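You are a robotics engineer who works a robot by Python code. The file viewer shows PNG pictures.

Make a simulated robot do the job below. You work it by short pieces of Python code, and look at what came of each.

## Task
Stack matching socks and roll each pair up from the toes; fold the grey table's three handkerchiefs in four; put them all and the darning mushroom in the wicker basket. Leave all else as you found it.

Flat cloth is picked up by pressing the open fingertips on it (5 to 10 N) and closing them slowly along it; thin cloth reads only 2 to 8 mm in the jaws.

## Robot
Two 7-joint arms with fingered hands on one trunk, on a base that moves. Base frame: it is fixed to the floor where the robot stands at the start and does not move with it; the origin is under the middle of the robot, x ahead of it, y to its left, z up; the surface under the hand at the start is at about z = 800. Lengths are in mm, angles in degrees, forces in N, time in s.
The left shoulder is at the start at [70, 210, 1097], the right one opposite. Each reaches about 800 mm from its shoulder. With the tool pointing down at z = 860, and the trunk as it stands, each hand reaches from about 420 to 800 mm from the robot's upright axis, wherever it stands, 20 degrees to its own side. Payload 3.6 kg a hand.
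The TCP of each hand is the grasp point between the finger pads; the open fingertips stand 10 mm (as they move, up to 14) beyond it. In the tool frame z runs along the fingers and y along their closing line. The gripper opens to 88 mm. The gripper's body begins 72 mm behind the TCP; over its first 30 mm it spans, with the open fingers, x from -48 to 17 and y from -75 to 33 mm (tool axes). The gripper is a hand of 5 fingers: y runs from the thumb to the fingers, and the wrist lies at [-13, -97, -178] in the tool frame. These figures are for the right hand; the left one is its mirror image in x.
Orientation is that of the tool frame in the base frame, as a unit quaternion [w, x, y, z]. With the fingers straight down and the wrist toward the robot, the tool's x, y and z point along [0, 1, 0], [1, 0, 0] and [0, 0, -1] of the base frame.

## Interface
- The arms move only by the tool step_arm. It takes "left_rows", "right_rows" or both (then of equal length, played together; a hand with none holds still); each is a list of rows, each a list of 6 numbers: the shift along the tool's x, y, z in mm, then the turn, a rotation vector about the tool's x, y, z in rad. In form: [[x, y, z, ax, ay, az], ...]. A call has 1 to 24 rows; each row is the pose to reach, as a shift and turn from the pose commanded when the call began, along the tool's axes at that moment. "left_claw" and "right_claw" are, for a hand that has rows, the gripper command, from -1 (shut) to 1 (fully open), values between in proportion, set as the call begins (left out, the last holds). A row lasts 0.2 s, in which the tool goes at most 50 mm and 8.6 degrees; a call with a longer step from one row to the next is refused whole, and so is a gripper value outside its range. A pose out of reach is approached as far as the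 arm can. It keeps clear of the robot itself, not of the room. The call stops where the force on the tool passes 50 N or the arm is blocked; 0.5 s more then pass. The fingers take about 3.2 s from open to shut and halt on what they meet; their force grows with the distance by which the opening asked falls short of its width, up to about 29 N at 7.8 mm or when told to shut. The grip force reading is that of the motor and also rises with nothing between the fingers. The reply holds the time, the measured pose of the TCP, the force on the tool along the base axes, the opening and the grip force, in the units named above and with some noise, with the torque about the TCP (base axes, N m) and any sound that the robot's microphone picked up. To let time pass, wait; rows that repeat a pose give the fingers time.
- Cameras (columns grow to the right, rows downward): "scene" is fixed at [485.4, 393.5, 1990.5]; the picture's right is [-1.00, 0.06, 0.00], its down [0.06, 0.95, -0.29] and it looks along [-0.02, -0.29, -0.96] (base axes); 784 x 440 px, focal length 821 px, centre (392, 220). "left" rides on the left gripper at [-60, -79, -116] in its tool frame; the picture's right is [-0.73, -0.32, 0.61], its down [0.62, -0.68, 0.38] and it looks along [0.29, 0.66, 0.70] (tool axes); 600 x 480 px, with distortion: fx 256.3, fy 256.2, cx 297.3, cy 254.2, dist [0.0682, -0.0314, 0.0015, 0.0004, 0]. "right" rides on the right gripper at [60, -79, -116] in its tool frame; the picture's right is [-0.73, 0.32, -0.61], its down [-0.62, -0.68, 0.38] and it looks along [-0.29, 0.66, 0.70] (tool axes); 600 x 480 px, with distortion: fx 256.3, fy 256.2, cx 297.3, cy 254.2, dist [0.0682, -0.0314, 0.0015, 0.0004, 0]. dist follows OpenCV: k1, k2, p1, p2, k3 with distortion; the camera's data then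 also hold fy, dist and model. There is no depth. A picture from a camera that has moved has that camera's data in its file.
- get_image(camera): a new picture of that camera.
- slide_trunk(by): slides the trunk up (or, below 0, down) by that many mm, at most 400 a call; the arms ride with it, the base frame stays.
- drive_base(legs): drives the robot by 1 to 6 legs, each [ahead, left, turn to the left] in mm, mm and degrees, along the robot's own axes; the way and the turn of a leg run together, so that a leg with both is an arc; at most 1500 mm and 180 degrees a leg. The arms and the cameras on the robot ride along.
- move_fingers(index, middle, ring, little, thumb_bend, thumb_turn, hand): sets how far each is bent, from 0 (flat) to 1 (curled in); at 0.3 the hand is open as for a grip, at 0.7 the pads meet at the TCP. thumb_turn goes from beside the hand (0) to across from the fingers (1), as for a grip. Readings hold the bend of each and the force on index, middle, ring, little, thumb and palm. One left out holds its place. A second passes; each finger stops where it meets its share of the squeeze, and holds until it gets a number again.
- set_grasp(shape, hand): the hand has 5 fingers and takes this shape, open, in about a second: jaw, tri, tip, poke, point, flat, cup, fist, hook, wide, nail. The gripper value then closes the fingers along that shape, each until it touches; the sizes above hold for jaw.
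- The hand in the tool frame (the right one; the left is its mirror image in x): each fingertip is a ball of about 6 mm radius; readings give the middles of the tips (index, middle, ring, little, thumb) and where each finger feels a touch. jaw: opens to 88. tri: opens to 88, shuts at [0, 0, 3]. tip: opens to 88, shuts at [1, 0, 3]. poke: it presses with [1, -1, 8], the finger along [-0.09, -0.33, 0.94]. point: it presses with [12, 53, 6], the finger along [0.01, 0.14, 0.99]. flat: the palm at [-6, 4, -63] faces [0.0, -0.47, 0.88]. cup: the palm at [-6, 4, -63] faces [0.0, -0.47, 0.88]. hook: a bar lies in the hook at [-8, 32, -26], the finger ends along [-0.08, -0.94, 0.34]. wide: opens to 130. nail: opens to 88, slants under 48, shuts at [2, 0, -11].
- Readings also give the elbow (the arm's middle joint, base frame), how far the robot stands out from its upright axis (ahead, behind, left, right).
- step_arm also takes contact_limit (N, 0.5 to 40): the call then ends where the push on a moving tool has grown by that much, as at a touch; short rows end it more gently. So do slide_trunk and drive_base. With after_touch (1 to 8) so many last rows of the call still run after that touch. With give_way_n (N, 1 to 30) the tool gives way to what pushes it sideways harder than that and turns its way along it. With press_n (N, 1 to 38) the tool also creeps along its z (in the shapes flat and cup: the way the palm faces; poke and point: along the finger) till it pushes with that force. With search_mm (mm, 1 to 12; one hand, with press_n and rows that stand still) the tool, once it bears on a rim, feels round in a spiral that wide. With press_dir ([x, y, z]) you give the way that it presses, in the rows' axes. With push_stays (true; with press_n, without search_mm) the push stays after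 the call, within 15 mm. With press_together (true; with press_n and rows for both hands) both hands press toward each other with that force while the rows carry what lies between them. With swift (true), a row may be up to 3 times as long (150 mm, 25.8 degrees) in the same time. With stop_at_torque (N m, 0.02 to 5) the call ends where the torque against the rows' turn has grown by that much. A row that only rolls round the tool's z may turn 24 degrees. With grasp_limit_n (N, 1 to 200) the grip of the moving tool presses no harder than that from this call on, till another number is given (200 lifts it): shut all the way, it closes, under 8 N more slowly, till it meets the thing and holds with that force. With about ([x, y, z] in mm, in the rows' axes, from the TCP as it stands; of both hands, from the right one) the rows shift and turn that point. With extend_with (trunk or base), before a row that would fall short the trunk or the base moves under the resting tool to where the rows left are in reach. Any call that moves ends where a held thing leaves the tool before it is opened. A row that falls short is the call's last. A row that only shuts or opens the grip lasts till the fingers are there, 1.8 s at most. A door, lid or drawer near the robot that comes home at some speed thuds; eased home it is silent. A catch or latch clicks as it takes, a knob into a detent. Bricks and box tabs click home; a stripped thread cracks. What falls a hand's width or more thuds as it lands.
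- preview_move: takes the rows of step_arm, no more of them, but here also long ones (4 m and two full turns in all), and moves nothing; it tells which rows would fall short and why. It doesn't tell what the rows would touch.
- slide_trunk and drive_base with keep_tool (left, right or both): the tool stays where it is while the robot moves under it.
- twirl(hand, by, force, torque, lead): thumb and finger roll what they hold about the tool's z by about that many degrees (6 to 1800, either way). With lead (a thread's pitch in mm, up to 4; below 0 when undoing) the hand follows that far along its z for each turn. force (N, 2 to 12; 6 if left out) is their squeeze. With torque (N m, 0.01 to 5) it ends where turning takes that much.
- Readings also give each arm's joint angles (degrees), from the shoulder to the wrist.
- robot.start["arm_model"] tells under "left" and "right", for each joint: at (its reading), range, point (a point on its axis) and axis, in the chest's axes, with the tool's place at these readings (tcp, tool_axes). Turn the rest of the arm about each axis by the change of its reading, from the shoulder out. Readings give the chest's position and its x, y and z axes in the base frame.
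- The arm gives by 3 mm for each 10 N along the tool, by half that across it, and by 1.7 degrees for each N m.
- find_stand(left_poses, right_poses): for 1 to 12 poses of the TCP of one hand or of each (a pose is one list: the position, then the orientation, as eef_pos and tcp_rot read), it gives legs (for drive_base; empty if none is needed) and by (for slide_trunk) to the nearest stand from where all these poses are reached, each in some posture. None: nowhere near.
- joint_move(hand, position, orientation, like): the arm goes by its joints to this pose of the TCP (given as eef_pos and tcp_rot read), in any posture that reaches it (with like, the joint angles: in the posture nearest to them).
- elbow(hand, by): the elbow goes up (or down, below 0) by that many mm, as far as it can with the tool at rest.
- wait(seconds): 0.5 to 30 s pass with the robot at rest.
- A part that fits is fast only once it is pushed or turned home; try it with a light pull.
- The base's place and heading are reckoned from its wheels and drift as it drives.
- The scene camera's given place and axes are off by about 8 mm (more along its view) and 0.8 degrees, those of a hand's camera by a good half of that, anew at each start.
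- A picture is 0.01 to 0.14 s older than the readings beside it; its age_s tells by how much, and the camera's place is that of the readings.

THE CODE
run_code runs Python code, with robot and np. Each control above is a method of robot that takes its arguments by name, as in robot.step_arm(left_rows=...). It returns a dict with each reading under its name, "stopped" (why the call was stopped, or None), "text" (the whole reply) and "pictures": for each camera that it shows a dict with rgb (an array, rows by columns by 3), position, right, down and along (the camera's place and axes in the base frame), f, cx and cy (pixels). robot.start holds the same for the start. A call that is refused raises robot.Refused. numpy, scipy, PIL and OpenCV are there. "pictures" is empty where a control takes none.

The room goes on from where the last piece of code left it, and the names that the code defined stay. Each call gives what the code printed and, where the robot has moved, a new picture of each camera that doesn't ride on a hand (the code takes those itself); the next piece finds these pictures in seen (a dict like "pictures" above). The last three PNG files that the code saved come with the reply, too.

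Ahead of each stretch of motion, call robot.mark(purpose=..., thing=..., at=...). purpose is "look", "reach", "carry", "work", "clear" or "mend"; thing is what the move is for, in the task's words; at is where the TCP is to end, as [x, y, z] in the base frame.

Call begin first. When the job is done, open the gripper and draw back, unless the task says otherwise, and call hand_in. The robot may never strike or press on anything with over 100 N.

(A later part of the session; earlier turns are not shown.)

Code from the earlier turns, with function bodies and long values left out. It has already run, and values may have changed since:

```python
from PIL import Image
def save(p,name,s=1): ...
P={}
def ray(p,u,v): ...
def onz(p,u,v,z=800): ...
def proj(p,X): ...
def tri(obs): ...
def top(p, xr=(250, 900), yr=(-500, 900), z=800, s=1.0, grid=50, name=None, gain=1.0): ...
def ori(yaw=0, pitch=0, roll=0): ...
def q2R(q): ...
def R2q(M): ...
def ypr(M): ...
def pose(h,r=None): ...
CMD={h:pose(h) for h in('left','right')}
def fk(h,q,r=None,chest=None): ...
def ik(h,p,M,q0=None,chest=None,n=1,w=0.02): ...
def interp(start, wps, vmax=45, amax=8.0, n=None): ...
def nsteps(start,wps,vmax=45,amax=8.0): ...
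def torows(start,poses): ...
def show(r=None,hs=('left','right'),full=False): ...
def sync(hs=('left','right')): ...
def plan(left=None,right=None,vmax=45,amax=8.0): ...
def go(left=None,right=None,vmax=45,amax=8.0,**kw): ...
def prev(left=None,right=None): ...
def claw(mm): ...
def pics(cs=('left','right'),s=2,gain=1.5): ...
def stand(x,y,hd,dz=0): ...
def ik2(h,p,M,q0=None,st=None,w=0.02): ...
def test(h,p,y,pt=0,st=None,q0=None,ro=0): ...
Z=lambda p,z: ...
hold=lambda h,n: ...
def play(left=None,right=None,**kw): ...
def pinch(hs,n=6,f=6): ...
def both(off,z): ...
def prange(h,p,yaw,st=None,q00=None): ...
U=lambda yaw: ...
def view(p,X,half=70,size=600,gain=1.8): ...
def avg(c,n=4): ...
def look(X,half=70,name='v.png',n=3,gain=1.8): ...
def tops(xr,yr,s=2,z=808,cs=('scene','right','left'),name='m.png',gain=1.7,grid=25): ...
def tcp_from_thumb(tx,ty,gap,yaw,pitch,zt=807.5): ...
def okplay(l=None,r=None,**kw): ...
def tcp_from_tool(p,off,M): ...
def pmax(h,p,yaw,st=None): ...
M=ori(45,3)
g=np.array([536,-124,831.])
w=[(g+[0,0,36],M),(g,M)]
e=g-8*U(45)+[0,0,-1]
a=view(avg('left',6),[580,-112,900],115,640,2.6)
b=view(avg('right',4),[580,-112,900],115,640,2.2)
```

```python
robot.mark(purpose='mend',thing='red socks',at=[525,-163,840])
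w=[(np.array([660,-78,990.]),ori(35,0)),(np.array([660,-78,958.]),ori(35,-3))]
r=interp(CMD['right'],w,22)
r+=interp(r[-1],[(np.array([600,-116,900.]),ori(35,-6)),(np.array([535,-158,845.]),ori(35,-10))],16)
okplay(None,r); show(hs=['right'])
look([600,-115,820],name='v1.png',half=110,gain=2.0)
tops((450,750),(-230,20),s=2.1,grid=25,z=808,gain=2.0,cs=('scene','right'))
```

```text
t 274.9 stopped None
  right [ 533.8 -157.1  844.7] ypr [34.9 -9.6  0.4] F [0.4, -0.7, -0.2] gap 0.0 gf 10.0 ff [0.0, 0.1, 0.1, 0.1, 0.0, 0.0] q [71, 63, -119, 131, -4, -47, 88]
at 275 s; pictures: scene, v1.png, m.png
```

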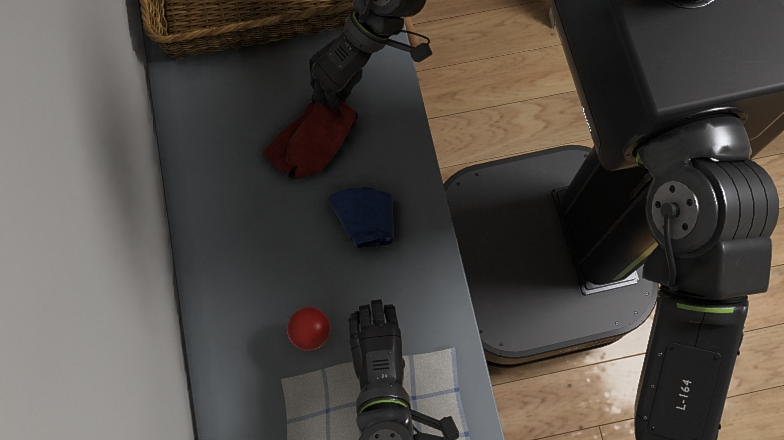

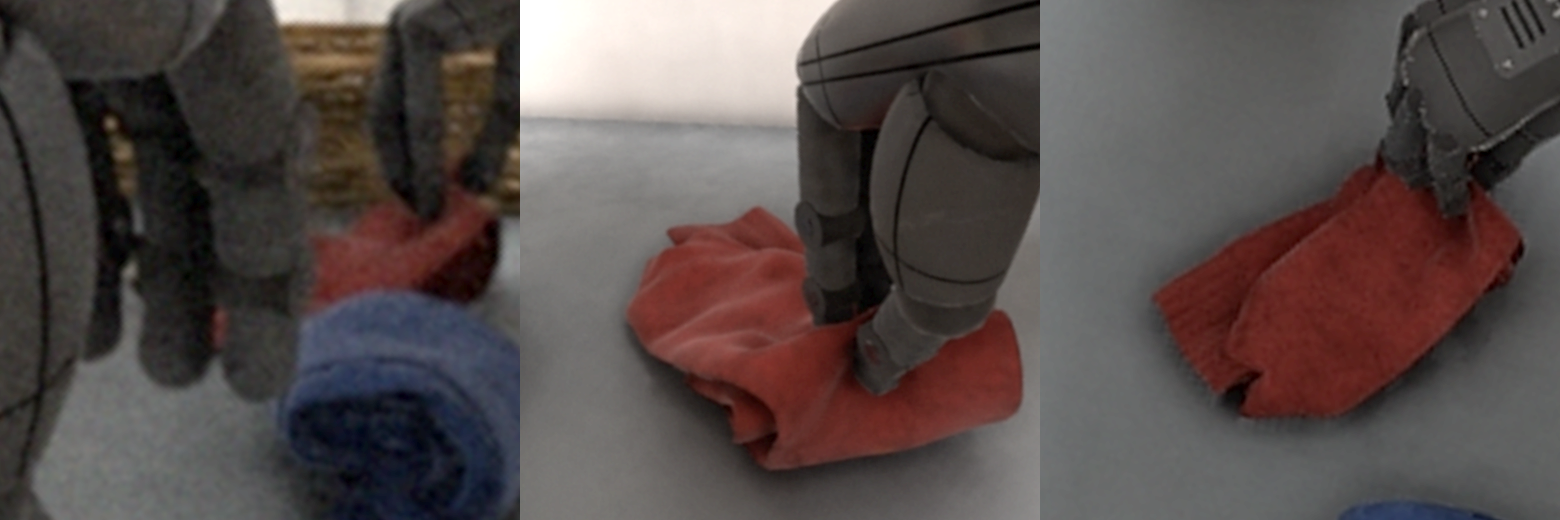

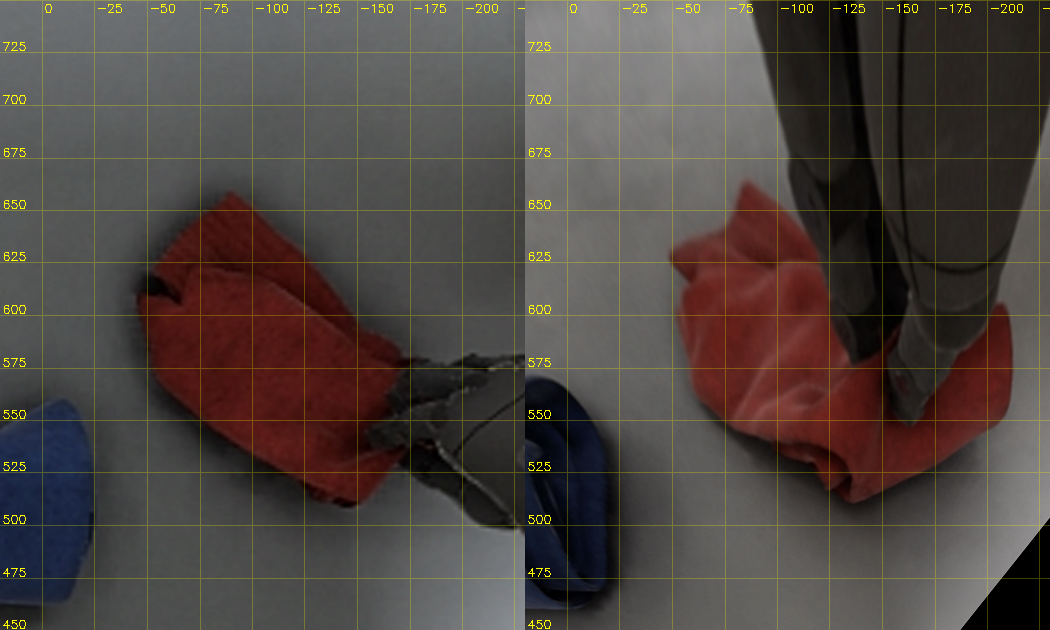

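```python
a=view(avg('scene',12),[600,-100,810],75,760,2.6); b=view(avg('right',8),[610,-85,815],55,760,2.2)
Image.fromarray(np.hstack([a,b])).save('v1.png')
```

```text
at 275 s; pictures: v1.png
```

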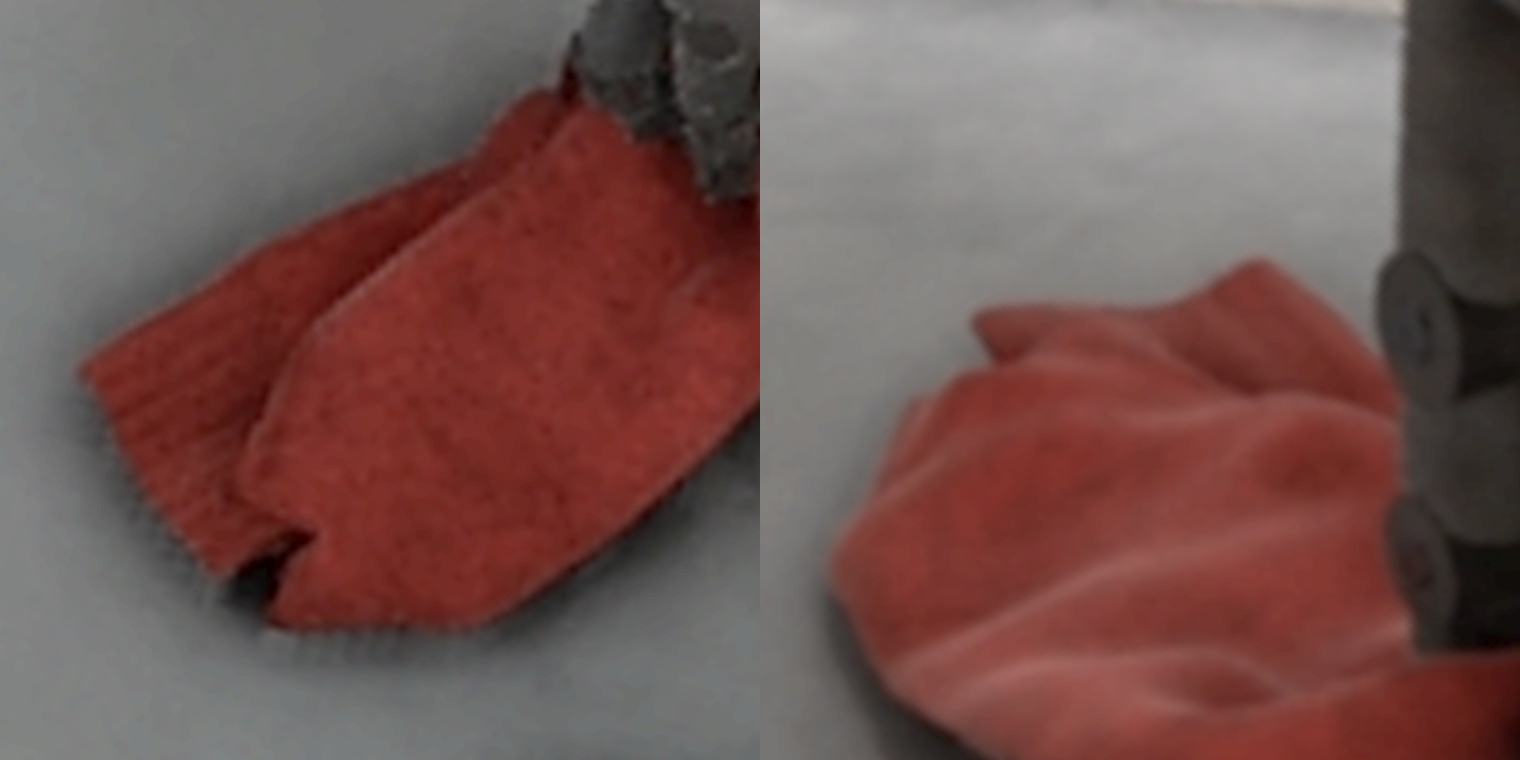

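```python
p1=np.array([528,-162,834.]); M=ori(35,-8)
okplay(None,interp(CMD['right'],[(p1,M)],8))
play(None,interp(CMD['right'],[(p1+[0,0,5],M)],n=[4]),rc=claw(24))
robot.mark(purpose='mend',thing='red socks',at=[588,-58,811])
okplay(None,interp(CMD['right'],[(p1+[5,5,45],ori(38,-4)),(np.array([585,-62,885.]),ori(48,0))],22))
last=robot.set_grasp(shape='tip',hand='right'); show(hs=['right'],full=True)
look([590,-80,820],name='v1.png',half=80,gain=2.0)
tops((490,690),(-200,0),s=2.6,grid=25,z=812,gain=2.0)
```

```text
t 279.7 stopped None
  right [584.7 -61.5 884.9] ypr [48.1  0.1 -0.1] F [-0.2, -0.6, -0.1] gap 82.1 gf 0.0 ff [0.0, 0.1, 0.0, 0.1, 0.1, 0.0] q [91, 40, -121, 117, 37, -40, 67]
    tips [[-0.9, 48.7, 1.7], [-6.3, -1.9, -37.1], [-22.0, -6.1, -42.9], [-31.1, -8.2, -46.8], [0.6, -50.0, 0.7]] bend [0.3, 0.91, 0.92, 0.93, 0.34, 0.97] elbow [497.0, -397.0, 1204.0]
at 280 s; pictures: scene, v1.png, m.png
```

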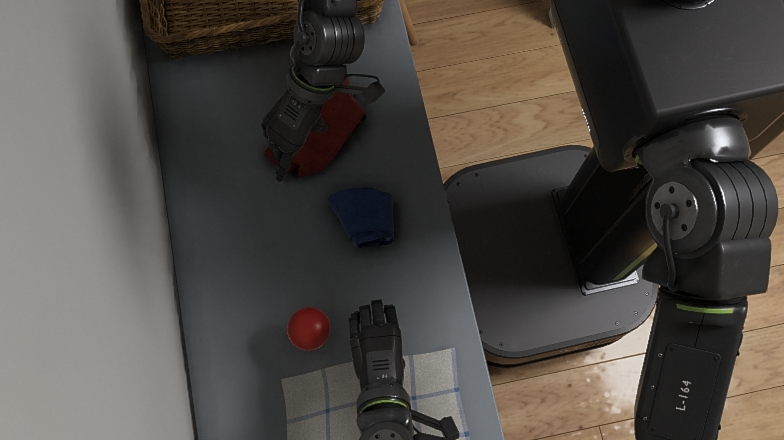

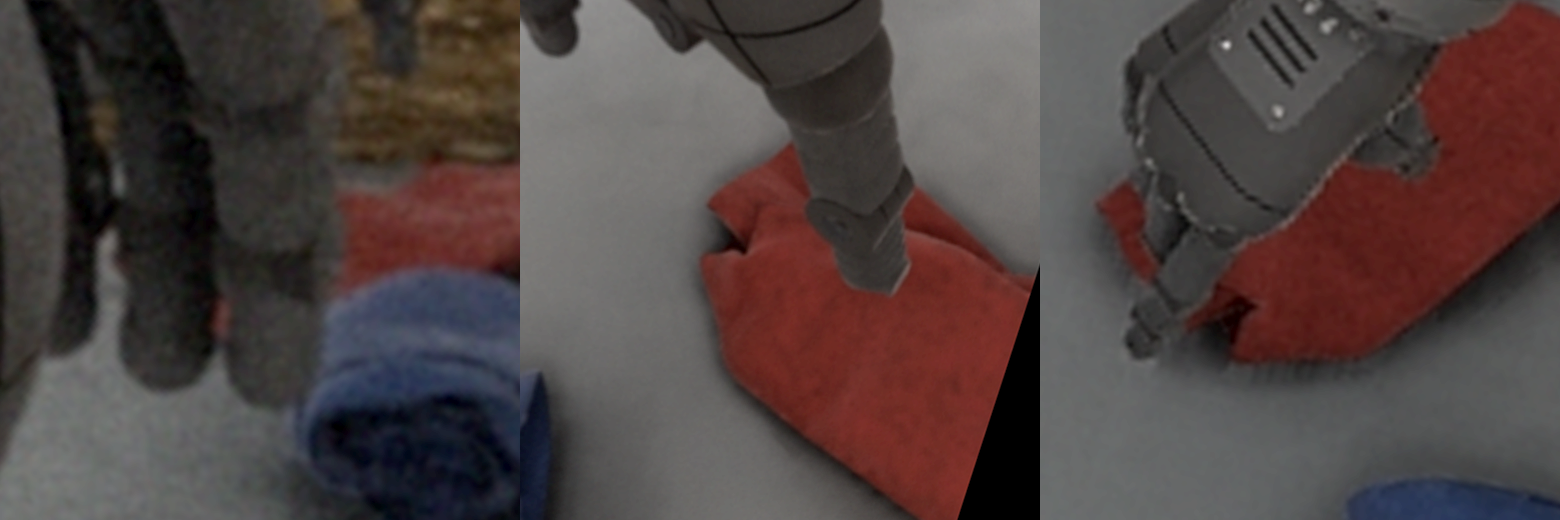

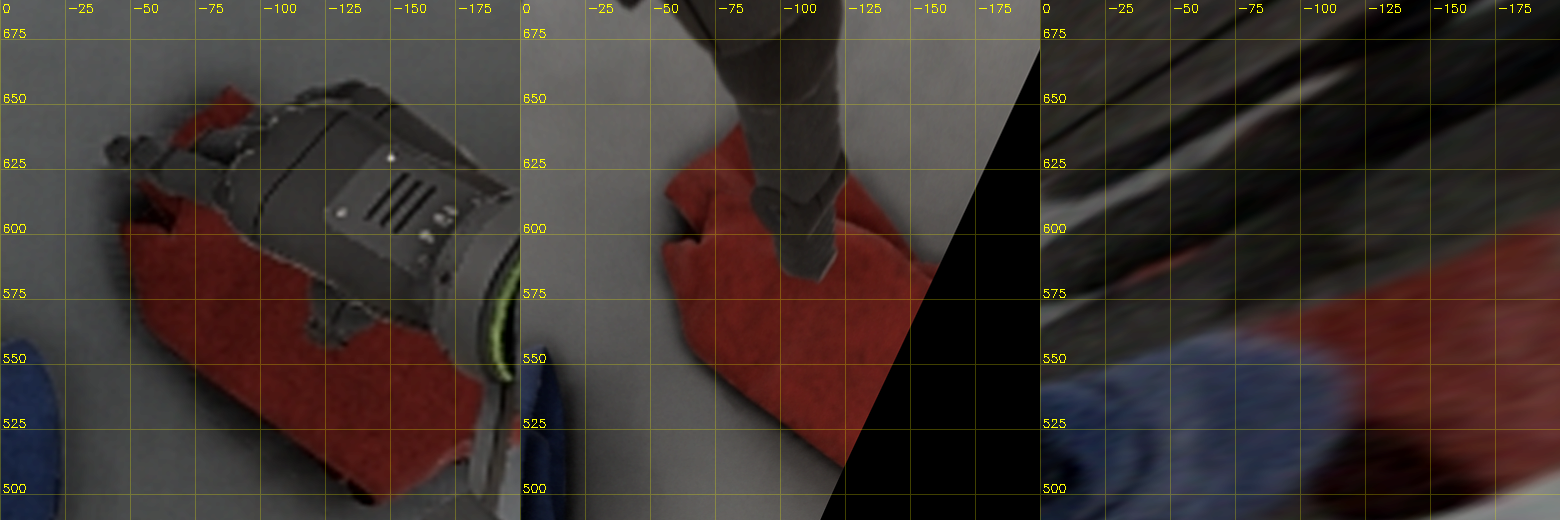

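```python
g=np.array([572,-72,810.5]); M=ori(30,0)
r=interp(CMD['right'],[(g+[0,0,30],M)],n=[10]); r+=interp(r[-1],[(g,M)],10)
okplay(None,r,rc=claw(24)); show(hs=['right'],full=True)
play(None,hold('right',3),press_n=5)
play(None,hold('right',7),rc=-1,press_n=5,grasp_limit_n=10); show(hs=['right'],full=True)
look([572,-72,812],name='v1.png',half=50,gain=2.2)
okplay(None,interp(CMD['right'],[(np.array([565,-78,850.]),M),(np.array([530,-105,885.]),ori(28,-5))],15)); show(hs=['right'])
look([560,-105,830],name='v2.png',half=90,gain=2.2)
```

```text
t 282.7 stopped None
  right [572.5 -72.6 811.3] ypr [30.  -0.2 -0.3] F [-0.1, -0.8, 3.1] gap 23.6 gf 0.0 ff [0.0, 0.0, 0.0, 0.1, 0.1, 0.1] q [74, 38, -117, 114, 18, -54, 88]
    tips [[-0.3, 17.8, 2.9], [-6.6, -2.7, -39.3], [-20.9, -6.1, -45.9], [-31.0, -7.0, -52.0], [0.3, -19.2, 2.7]] bend [0.59, 0.93, 0.95, 0.96, 0.59, 1.0] elbow [489.0, -387.0, 1134.0]
t 287.1 stopped None
  right [572.1 -72.8 811.8] ypr [30.   0.1 -0.1] F [-1.2, -1.2, 5.2] gap 0.0 gf 10.1 ff [0.1, 0.0, 0.0, 0.0, 0.0, 0.1] q [74, 38, -117, 114, 19, -54, 88]
    tips [[2.1, 3.8, 4.8], [-7.1, -1.8, -49.2], [-21.1, -4.1, -55.1], [-31.3, -5.2, -59.3], [-0.3, -8.5, 4.3]] bend [0.68, 1.0, 1.0, 1.0, 0.7, 1.0] elbow [490.0, -388.0, 1134.0]
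t 289.1 stopped None
  right [ 530.1 -105.1  885.8] ypr [28.  -5.1  0.2] F [0.1, -0.5, -0.4] gap 0.0 gf 10.2 ff [0.0, 0.0, 0.0, 0.0, 0.1, 0.0] q [79, 50, -116, 135, 14, -65, 91]
at 289 s; pictures: scene, v1.png, v2.png
```

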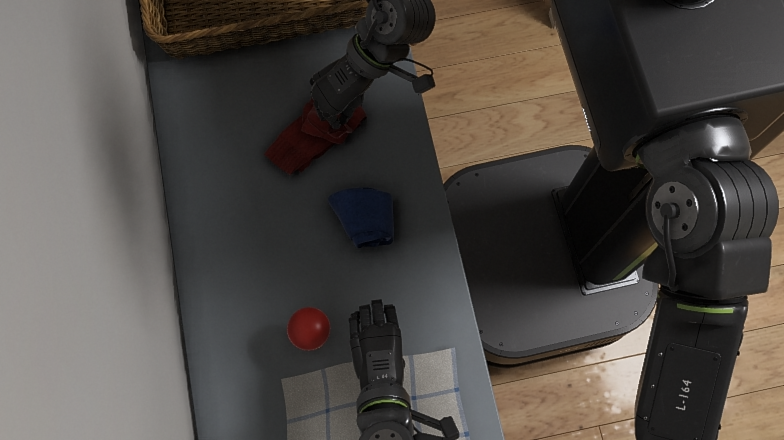

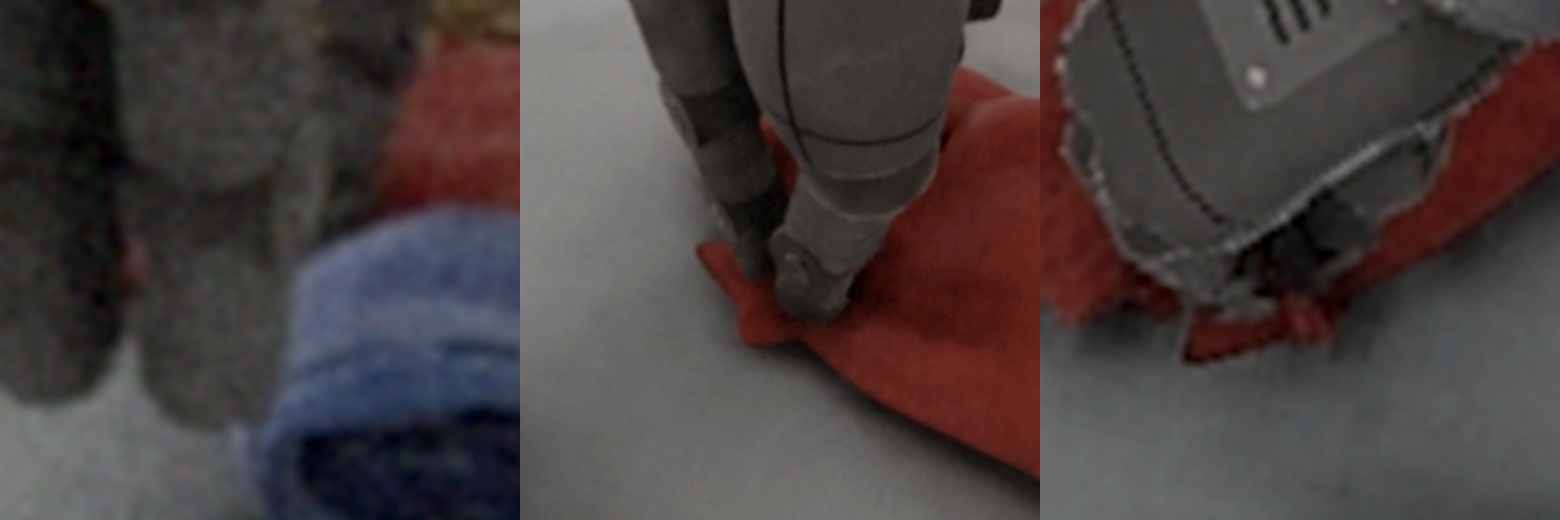

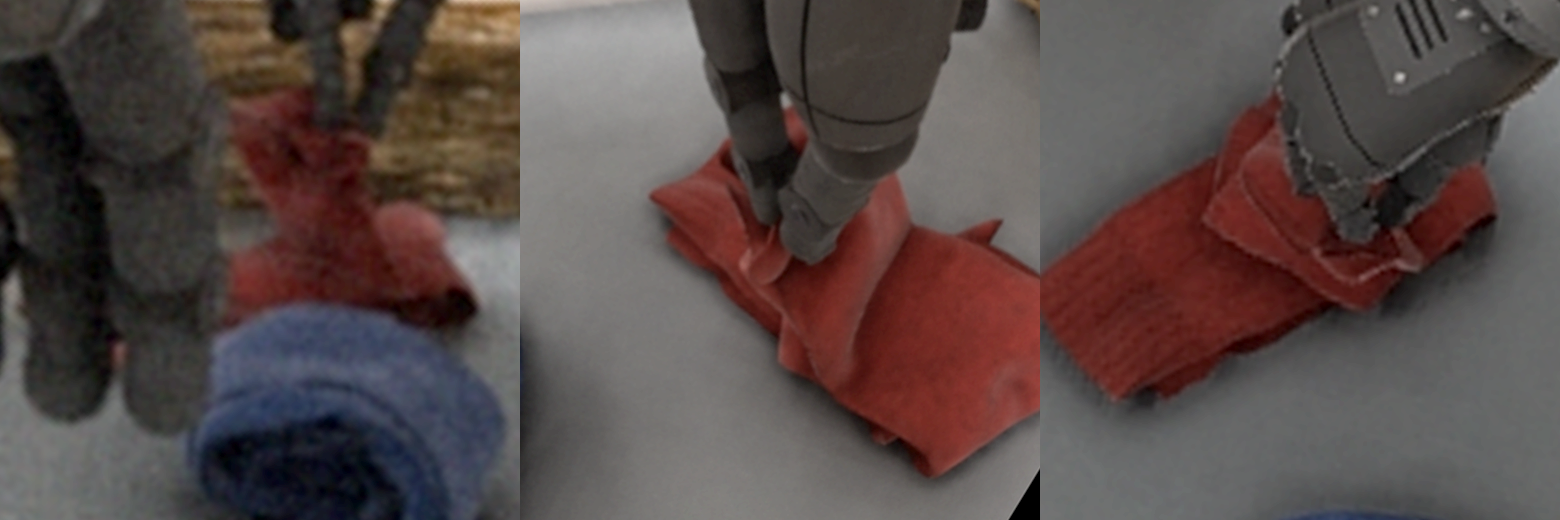

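```python
w=[(np.array([490,-125,905.]),ori(22,12)),(np.array([450,-135,875.]),ori(15,32))]
okplay(None,interp(CMD['right'],w,15)); show(hs=['right'])
look([540,-135,825],name='v2.png',half=110,gain=2.2)
```

```text
t 291.2 stopped None
  right [ 449.1 -135.3  874.8] ypr [14.7 32.  -0.2] F [0.3, -1.1, 0.2] gap 0.0 gf 10.1 ff [0.1, 0.0, 0.1, 0.0, 0.1, 0.0] q [87, 44, -118, 131, 62, -69, 88]
at 291 s; pictures: scene, v2.png
```

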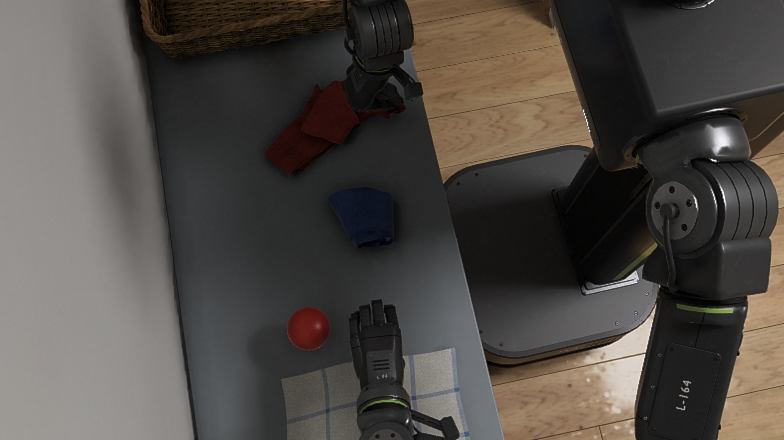

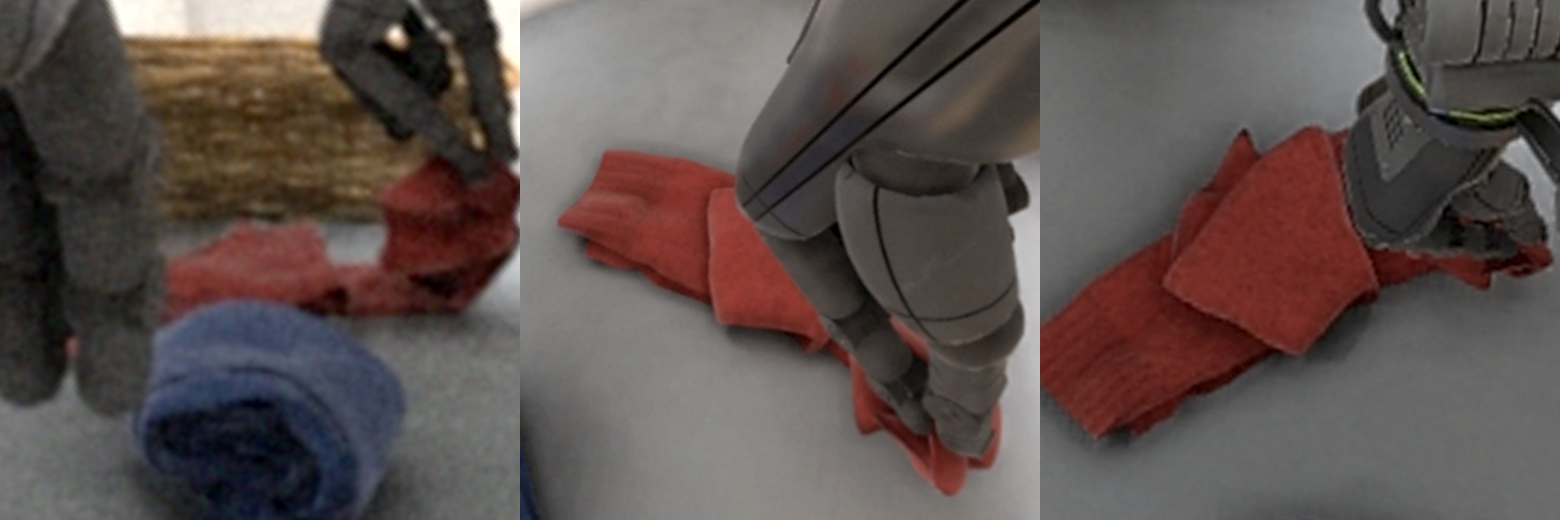

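```python
okplay(None,interp(CMD['right'],[(np.array([440,-135,845.]),ori(15,34))],12))
play(None,interp(CMD['right'],[(np.array([442,-137,852.]),ori(15,34))],n=[3]),rc=claw(24))
robot.mark(purpose='mend',thing='red socks',at=[618,-92,811])
gl=np.array([618,-92,0.])
l=interp(CMD['left'],[(np.array([510,110,915.]),ori(-72,-18)),(np.array([600,-65,890.]),ori(-50,-3)),(Z(gl,850),ori(-48,0))],35)
r=interp(CMD['right'],[(np.array([450,-160,900.]),ori(25,28)),(np.array([470,-225,965.]),ori(50,12))],20)
okplay(l,r,lc=claw(54)); show()
tops((520,700),(-180,0),s=2.8,grid=25,z=808,gain=2.0)
pics(('left','right'),s=1.3)
```

```text
Traceback (most recent call last):
  File "code79", line 8, in <module>
    okplay(l,r,lc=claw(54)); show()
    ~~~~~~^^^^^^^^^^^^^^^^^
  File "code35", line 9, in okplay
    if 'every row is in reach' not in t: raise RuntimeError(t)
                                         ^^^^^^^^^^^^^^^^^^^^^
RuntimeError: right hand would fall short: row 6, 7, 8, 9, 10, 11 (row 6: joint 4 at its end (1 is at the shoulder); short by 7.0 mm and 2.0 degrees; the last pose is in reach with the trunk moved by 50.0 mm; with extend_with the robot looks for a place from which the rows are in reach)
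left fingertips at the last pose, as now bent (base frame): [[631.0, -113.0, 847.0], [641.0, -104.0, 848.0], [652.0, -94.0, 851.0], [663.0, -87.0, 861.0], [602.0, -73.0, 848.0]]
right fingertips at the last pose, as now bent (base frame): [[481.0, -213.0, 958.0], [479.0, -226.0, 1004.0], [489.0, -236.0, 1012.0], [496.0, -242.0, 1017.0], [458.0, -240.0, 967.0]]
at 294 s; pictures: scene
```

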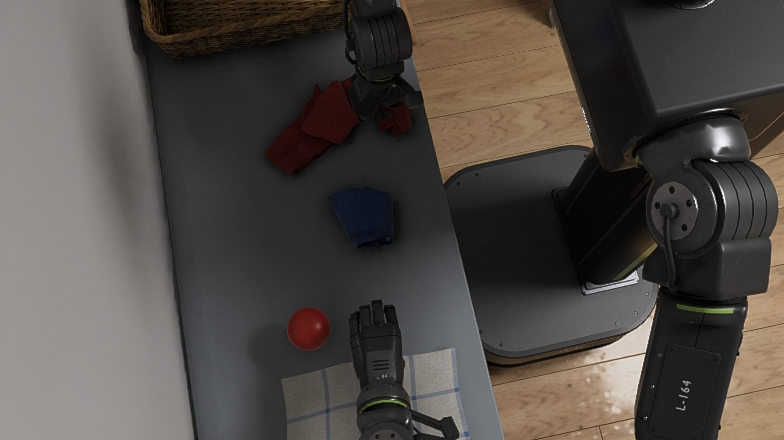

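```python
r=interp(CMD['right'],[(np.array([465,-160,905.]),ori(25,28)),(np.array([540,-290,990.]),ori(78,8))],28)
okplay(l,r,lc=claw(54)); show()
pics(('left','right'),s=1.3); P['scene']=avg('scene',2)
tops((520,700),(-180,0),s=2.8,grid=25,z=808,gain=2.0)
```

```text
t 297.5 stopped None
  left [619.3 -92.1 850.9] ypr [-47.9  -0.3   0. ] F [-0.4, 0.5, 0.7] gap 55.1 gf 0.1 ff [0.0, 0.0, 0.0, 0.0, 0.1, 0.0] q [48, 11, -70, 86, 42, -59, 10]
  right [ 540.2 -291.7  989. ] ypr [78.   7.5  0.1] F [0.3, -0.4, 0.1] gap 26.2 gf 0.1 ff [0.1, 0.0, 0.0, 0.1, 0.1, 0.1] q [106, 87, -114, 124, 104, -58, -38]
at 297 s; pictures: scene, left.png, right.png, m.png
```

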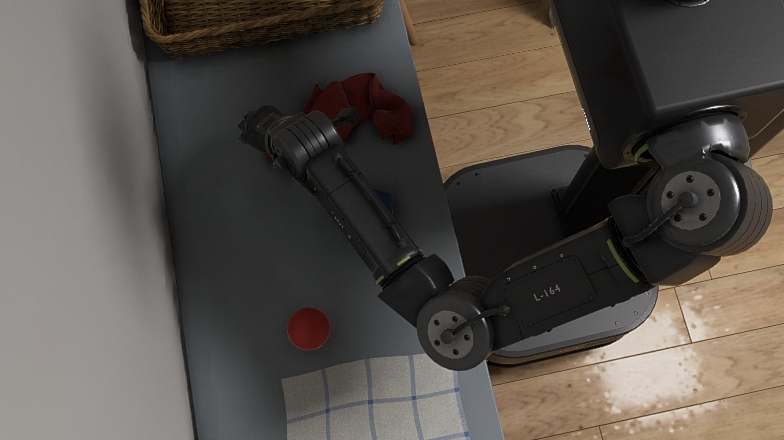

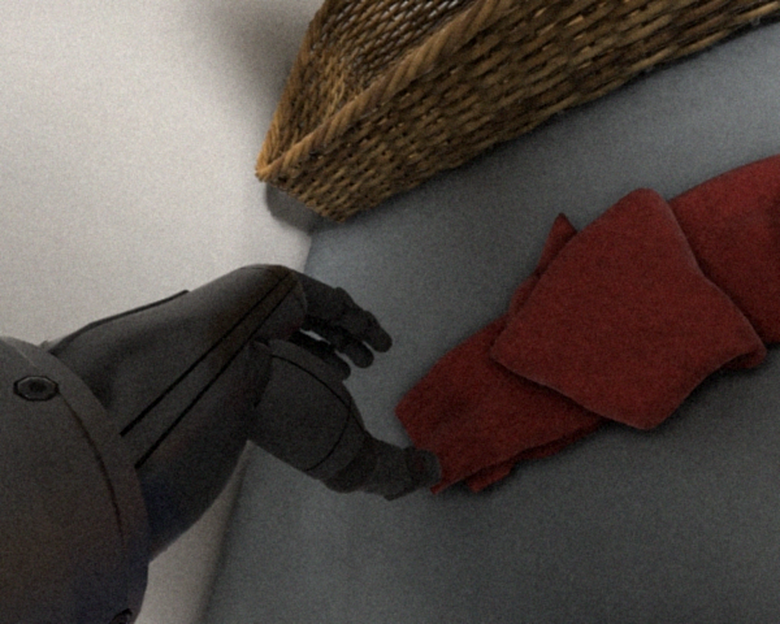

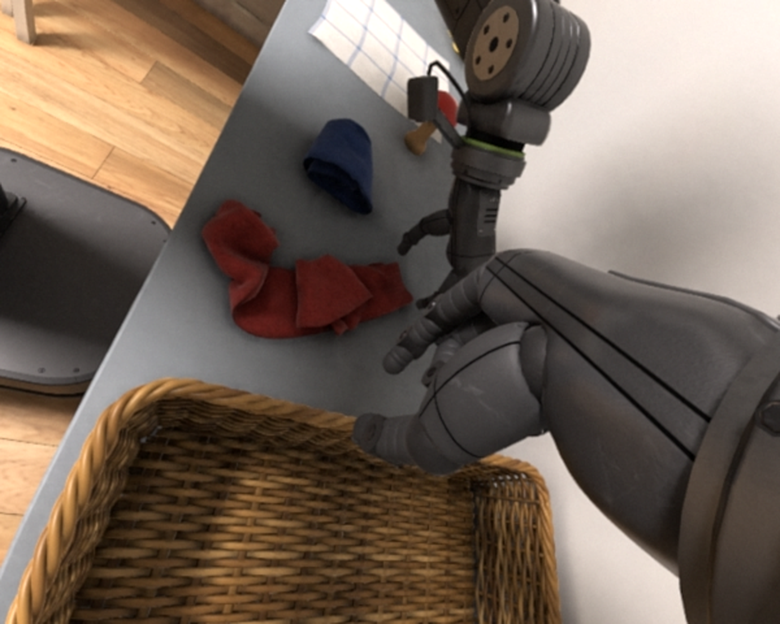

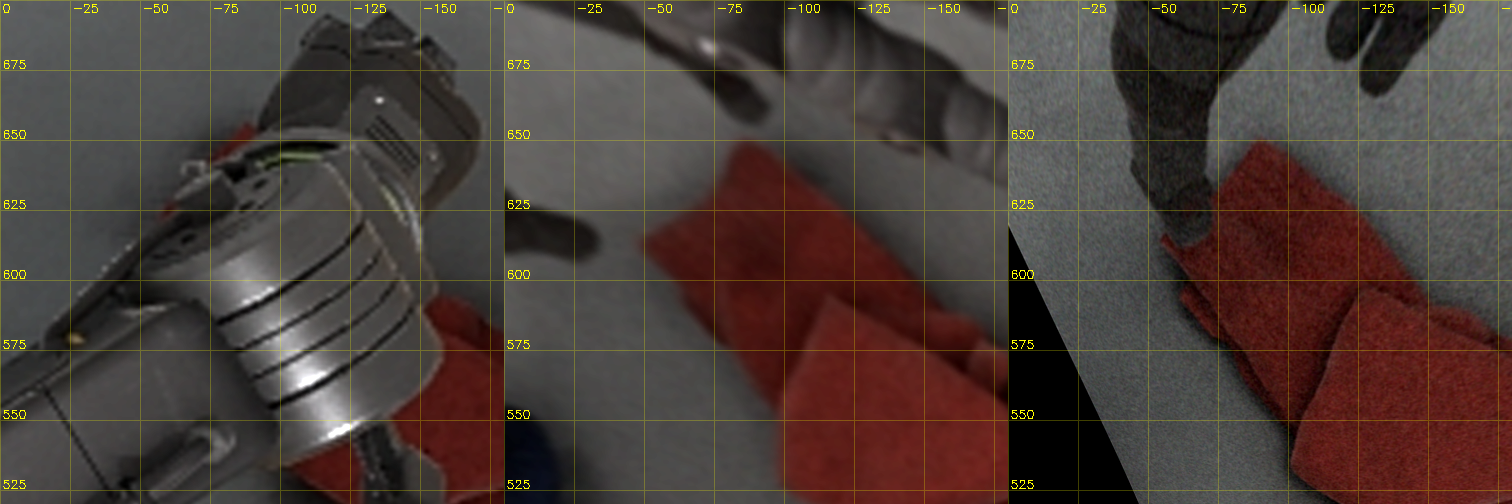

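```python
gl=np.array([603,-95,0.]); M=ori(-48,0)
okplay(interp(CMD['left'],[(Z(gl,825),M),(Z(gl,811),M)],10),None)
play(hold('left',3),None,press_n=5); show(hs=['left'])
play(hold('left',12),None,lc=-1,press_n=5,grasp_limit_n=14); show(hs=['left'],full=True)
okplay(interp(CMD['left'],[(Z(gl,860)+[-10,-8,0],M),(np.array([565,-125,950.]),M)],22),None); show(hs=['left'])
look([540,-140,870],name='v2.png',half=130,gain=2.0)
```

```text
t 300.2 stopped None
  left [602.7 -94.9 810.3] ypr [-48.1   0.2   0.1] F [-0.2, 0.3, 3.7] gap 54.0 gf 0.0 ff [0.1, 0.0, 0.1, 0.0, 0.0, 0.0] q [44, 10, -72, 84, 38, -55, 11]
t 305.2 stopped None
  left [602.7 -95.  811. ] ypr [-48.1   0.5  -0. ] F [-0.8, 0.5, 4.7] gap 0.0 gf 13.8 ff [0.0, 0.1, 0.0, 0.0, 0.0, 0.0] q [45, 10, -72, 84, 39, -55, 11]
    tips [[-11.1, 1.3, 4.2], [10.4, 4.6, 4.4], [23.5, -0.8, 1.1], [36.2, 0.6, -9.2], [-0.6, -11.8, 3.0]] bend [0.69, 0.7, 0.72, 0.72, 0.7, 1.0] elbow [369.0, 218.0, 1004.0]
t 307.3 stopped None
  left [ 563.9 -124.5  950. ] ypr [-47.9  -0.    0.1] F [-0.5, 0.3, -0.7] gap 0.0 gf 14.1 ff [0.0, 0.0, 0.0, 0.1, 0.0, 0.0] q [63, 12, -78, 104, 46, -69, 32]
at 308 s; pictures: scene, v2.png
```

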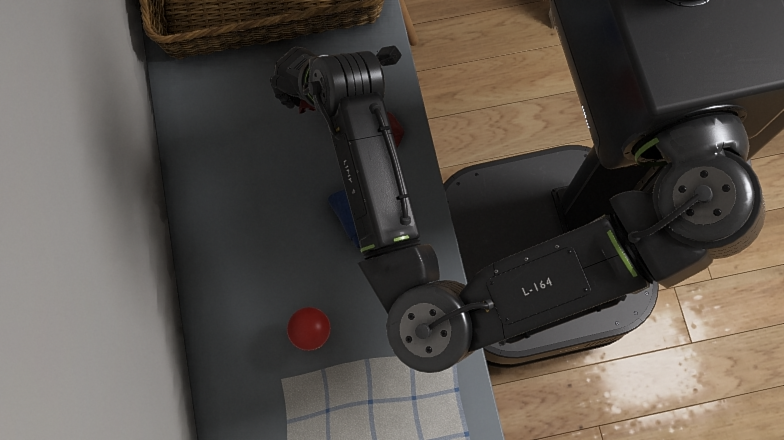

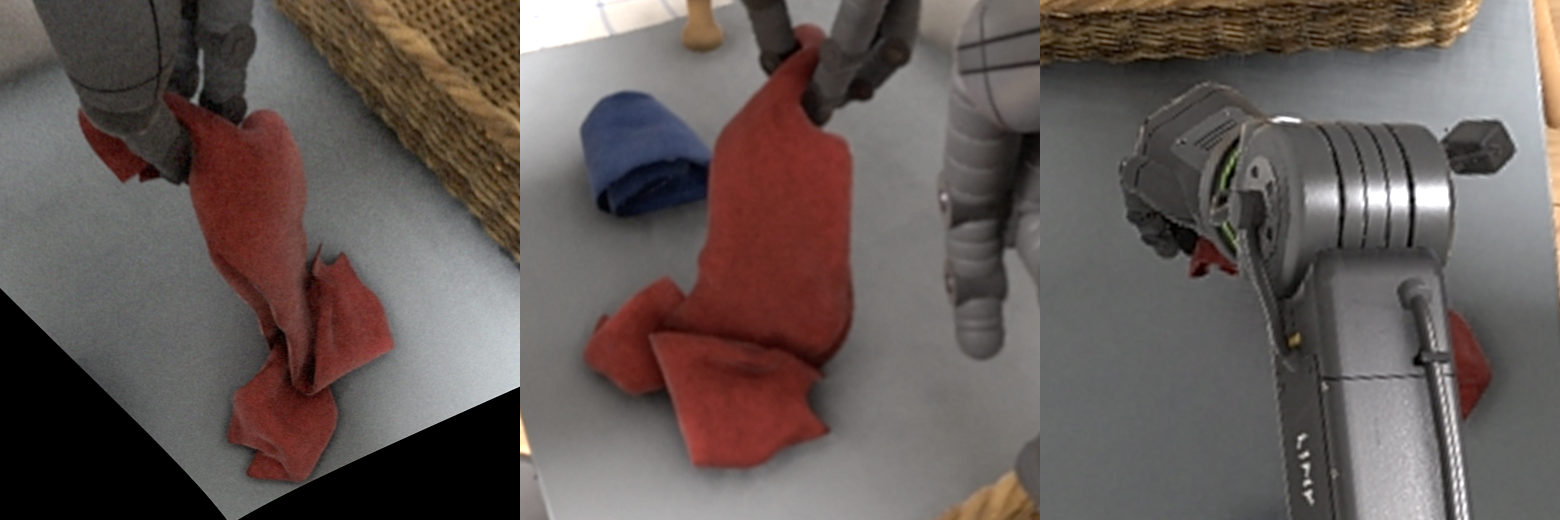

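```python
w=[(np.array([535,-120,1060.]),ori(-48,0)),(np.array([520,-105,1160.]),ori(-52,-8))]
okplay(interp(CMD['left'],w,30),None); show(hs=['left'])
look([505,-115,930],name='v2.png',half=170,gain=1.8)
pics(('left','right'),s=1.3)
```

```text
t 310.6 stopped None
  left [ 519.4 -104.2 1159.7] ypr [-51.9  -7.9   0.2] F [-0.3, 1.5, -1.4] gap 0.0 gf 14.4 ff [0.0, 0.0, 0.0, 0.1, 0.0, 0.1] q [95, 20, -74, 120, 74, -68, 42]
at 313 s; pictures: scene, v2.png, left.png, right.png
```

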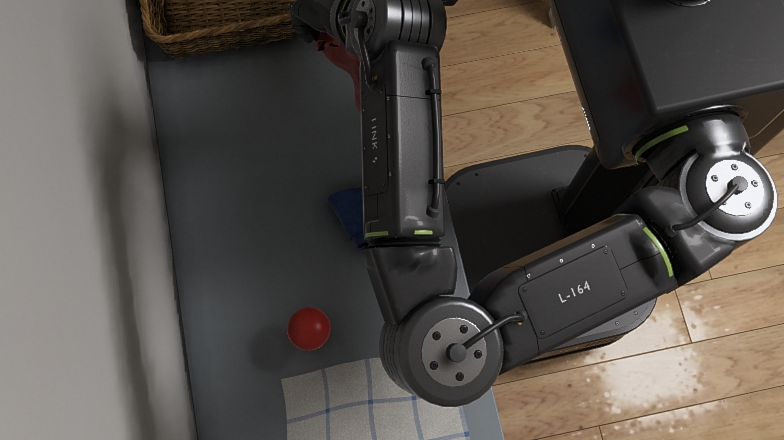

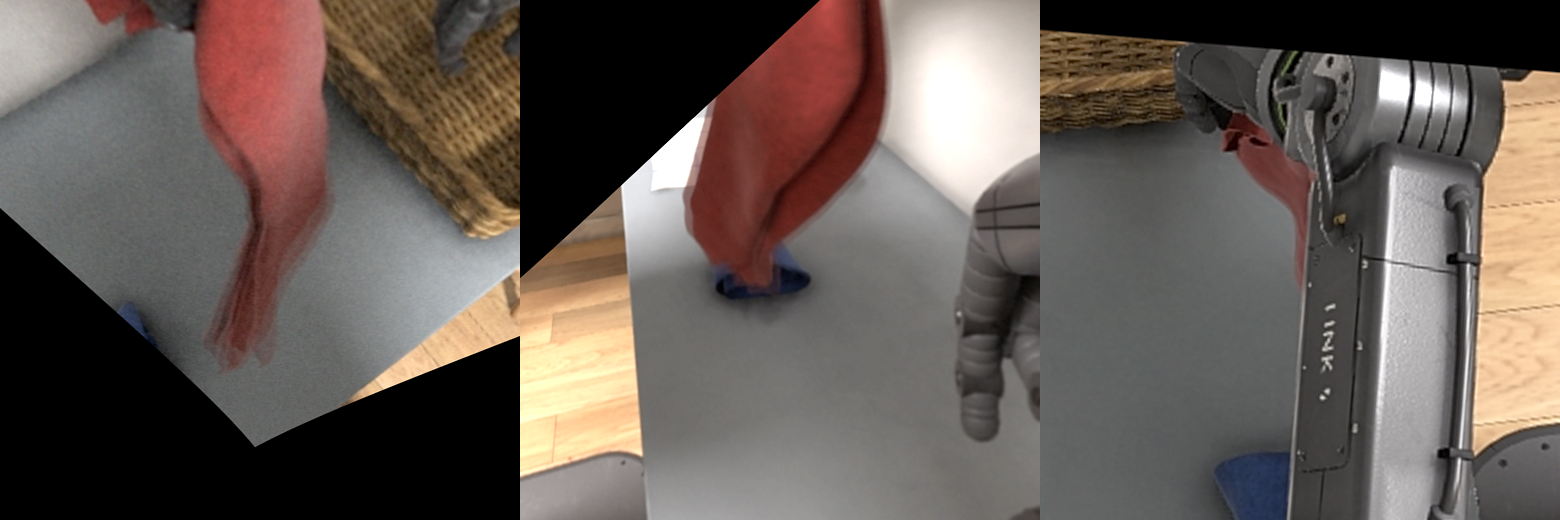

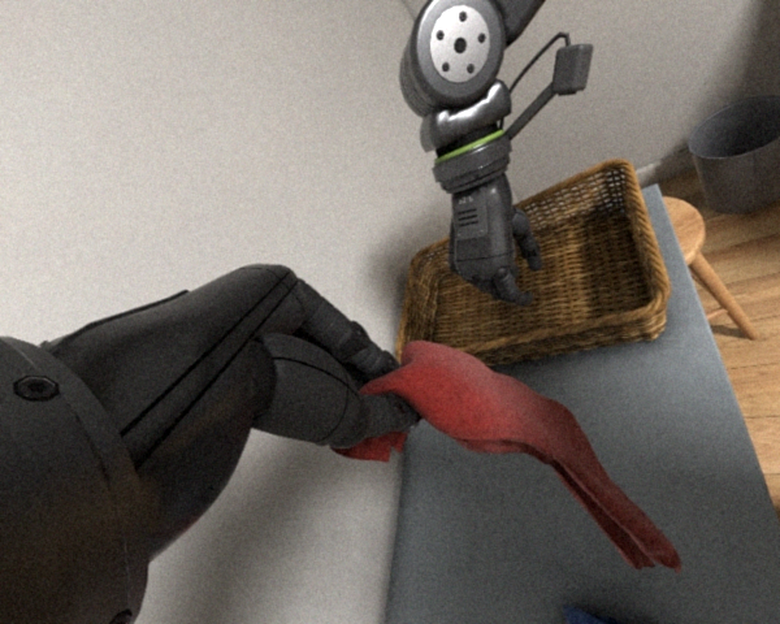

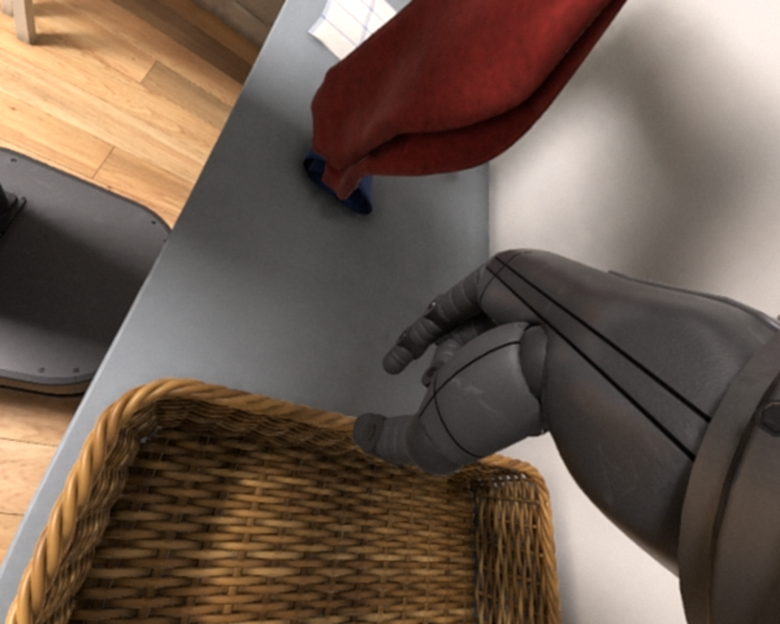

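```python
w=[(np.array([490,-135,1150.]),ori(-80,-8))]
okplay(interp(CMD['left'],w,8,4),None)
last=robot.wait(seconds=2); show(hs=['left'])
P['left']=avg('left',2);P['right']=avg('right',2)
for c in('left','right'): Image.fromarray(np.clip(P[c]['rgb']*1.6,0,255).astype(np.uint8)).resize((1200,960),Image.LANCZOS).save(c+'.png')
```

```text
t 317.1 stopped None
  left [ 489.8 -134.8 1150.4] ypr [-80.   -8.3   0.2] F [0.5, 1.0, 0.0] gap 0.0 gf 14.2 ff [0.1, 0.0, 0.0, 0.1, 0.1, 0.1] q [90, 17, -72, 114, 90, -62, 10]
at 317 s; pictures: scene, left.png, right.png
```

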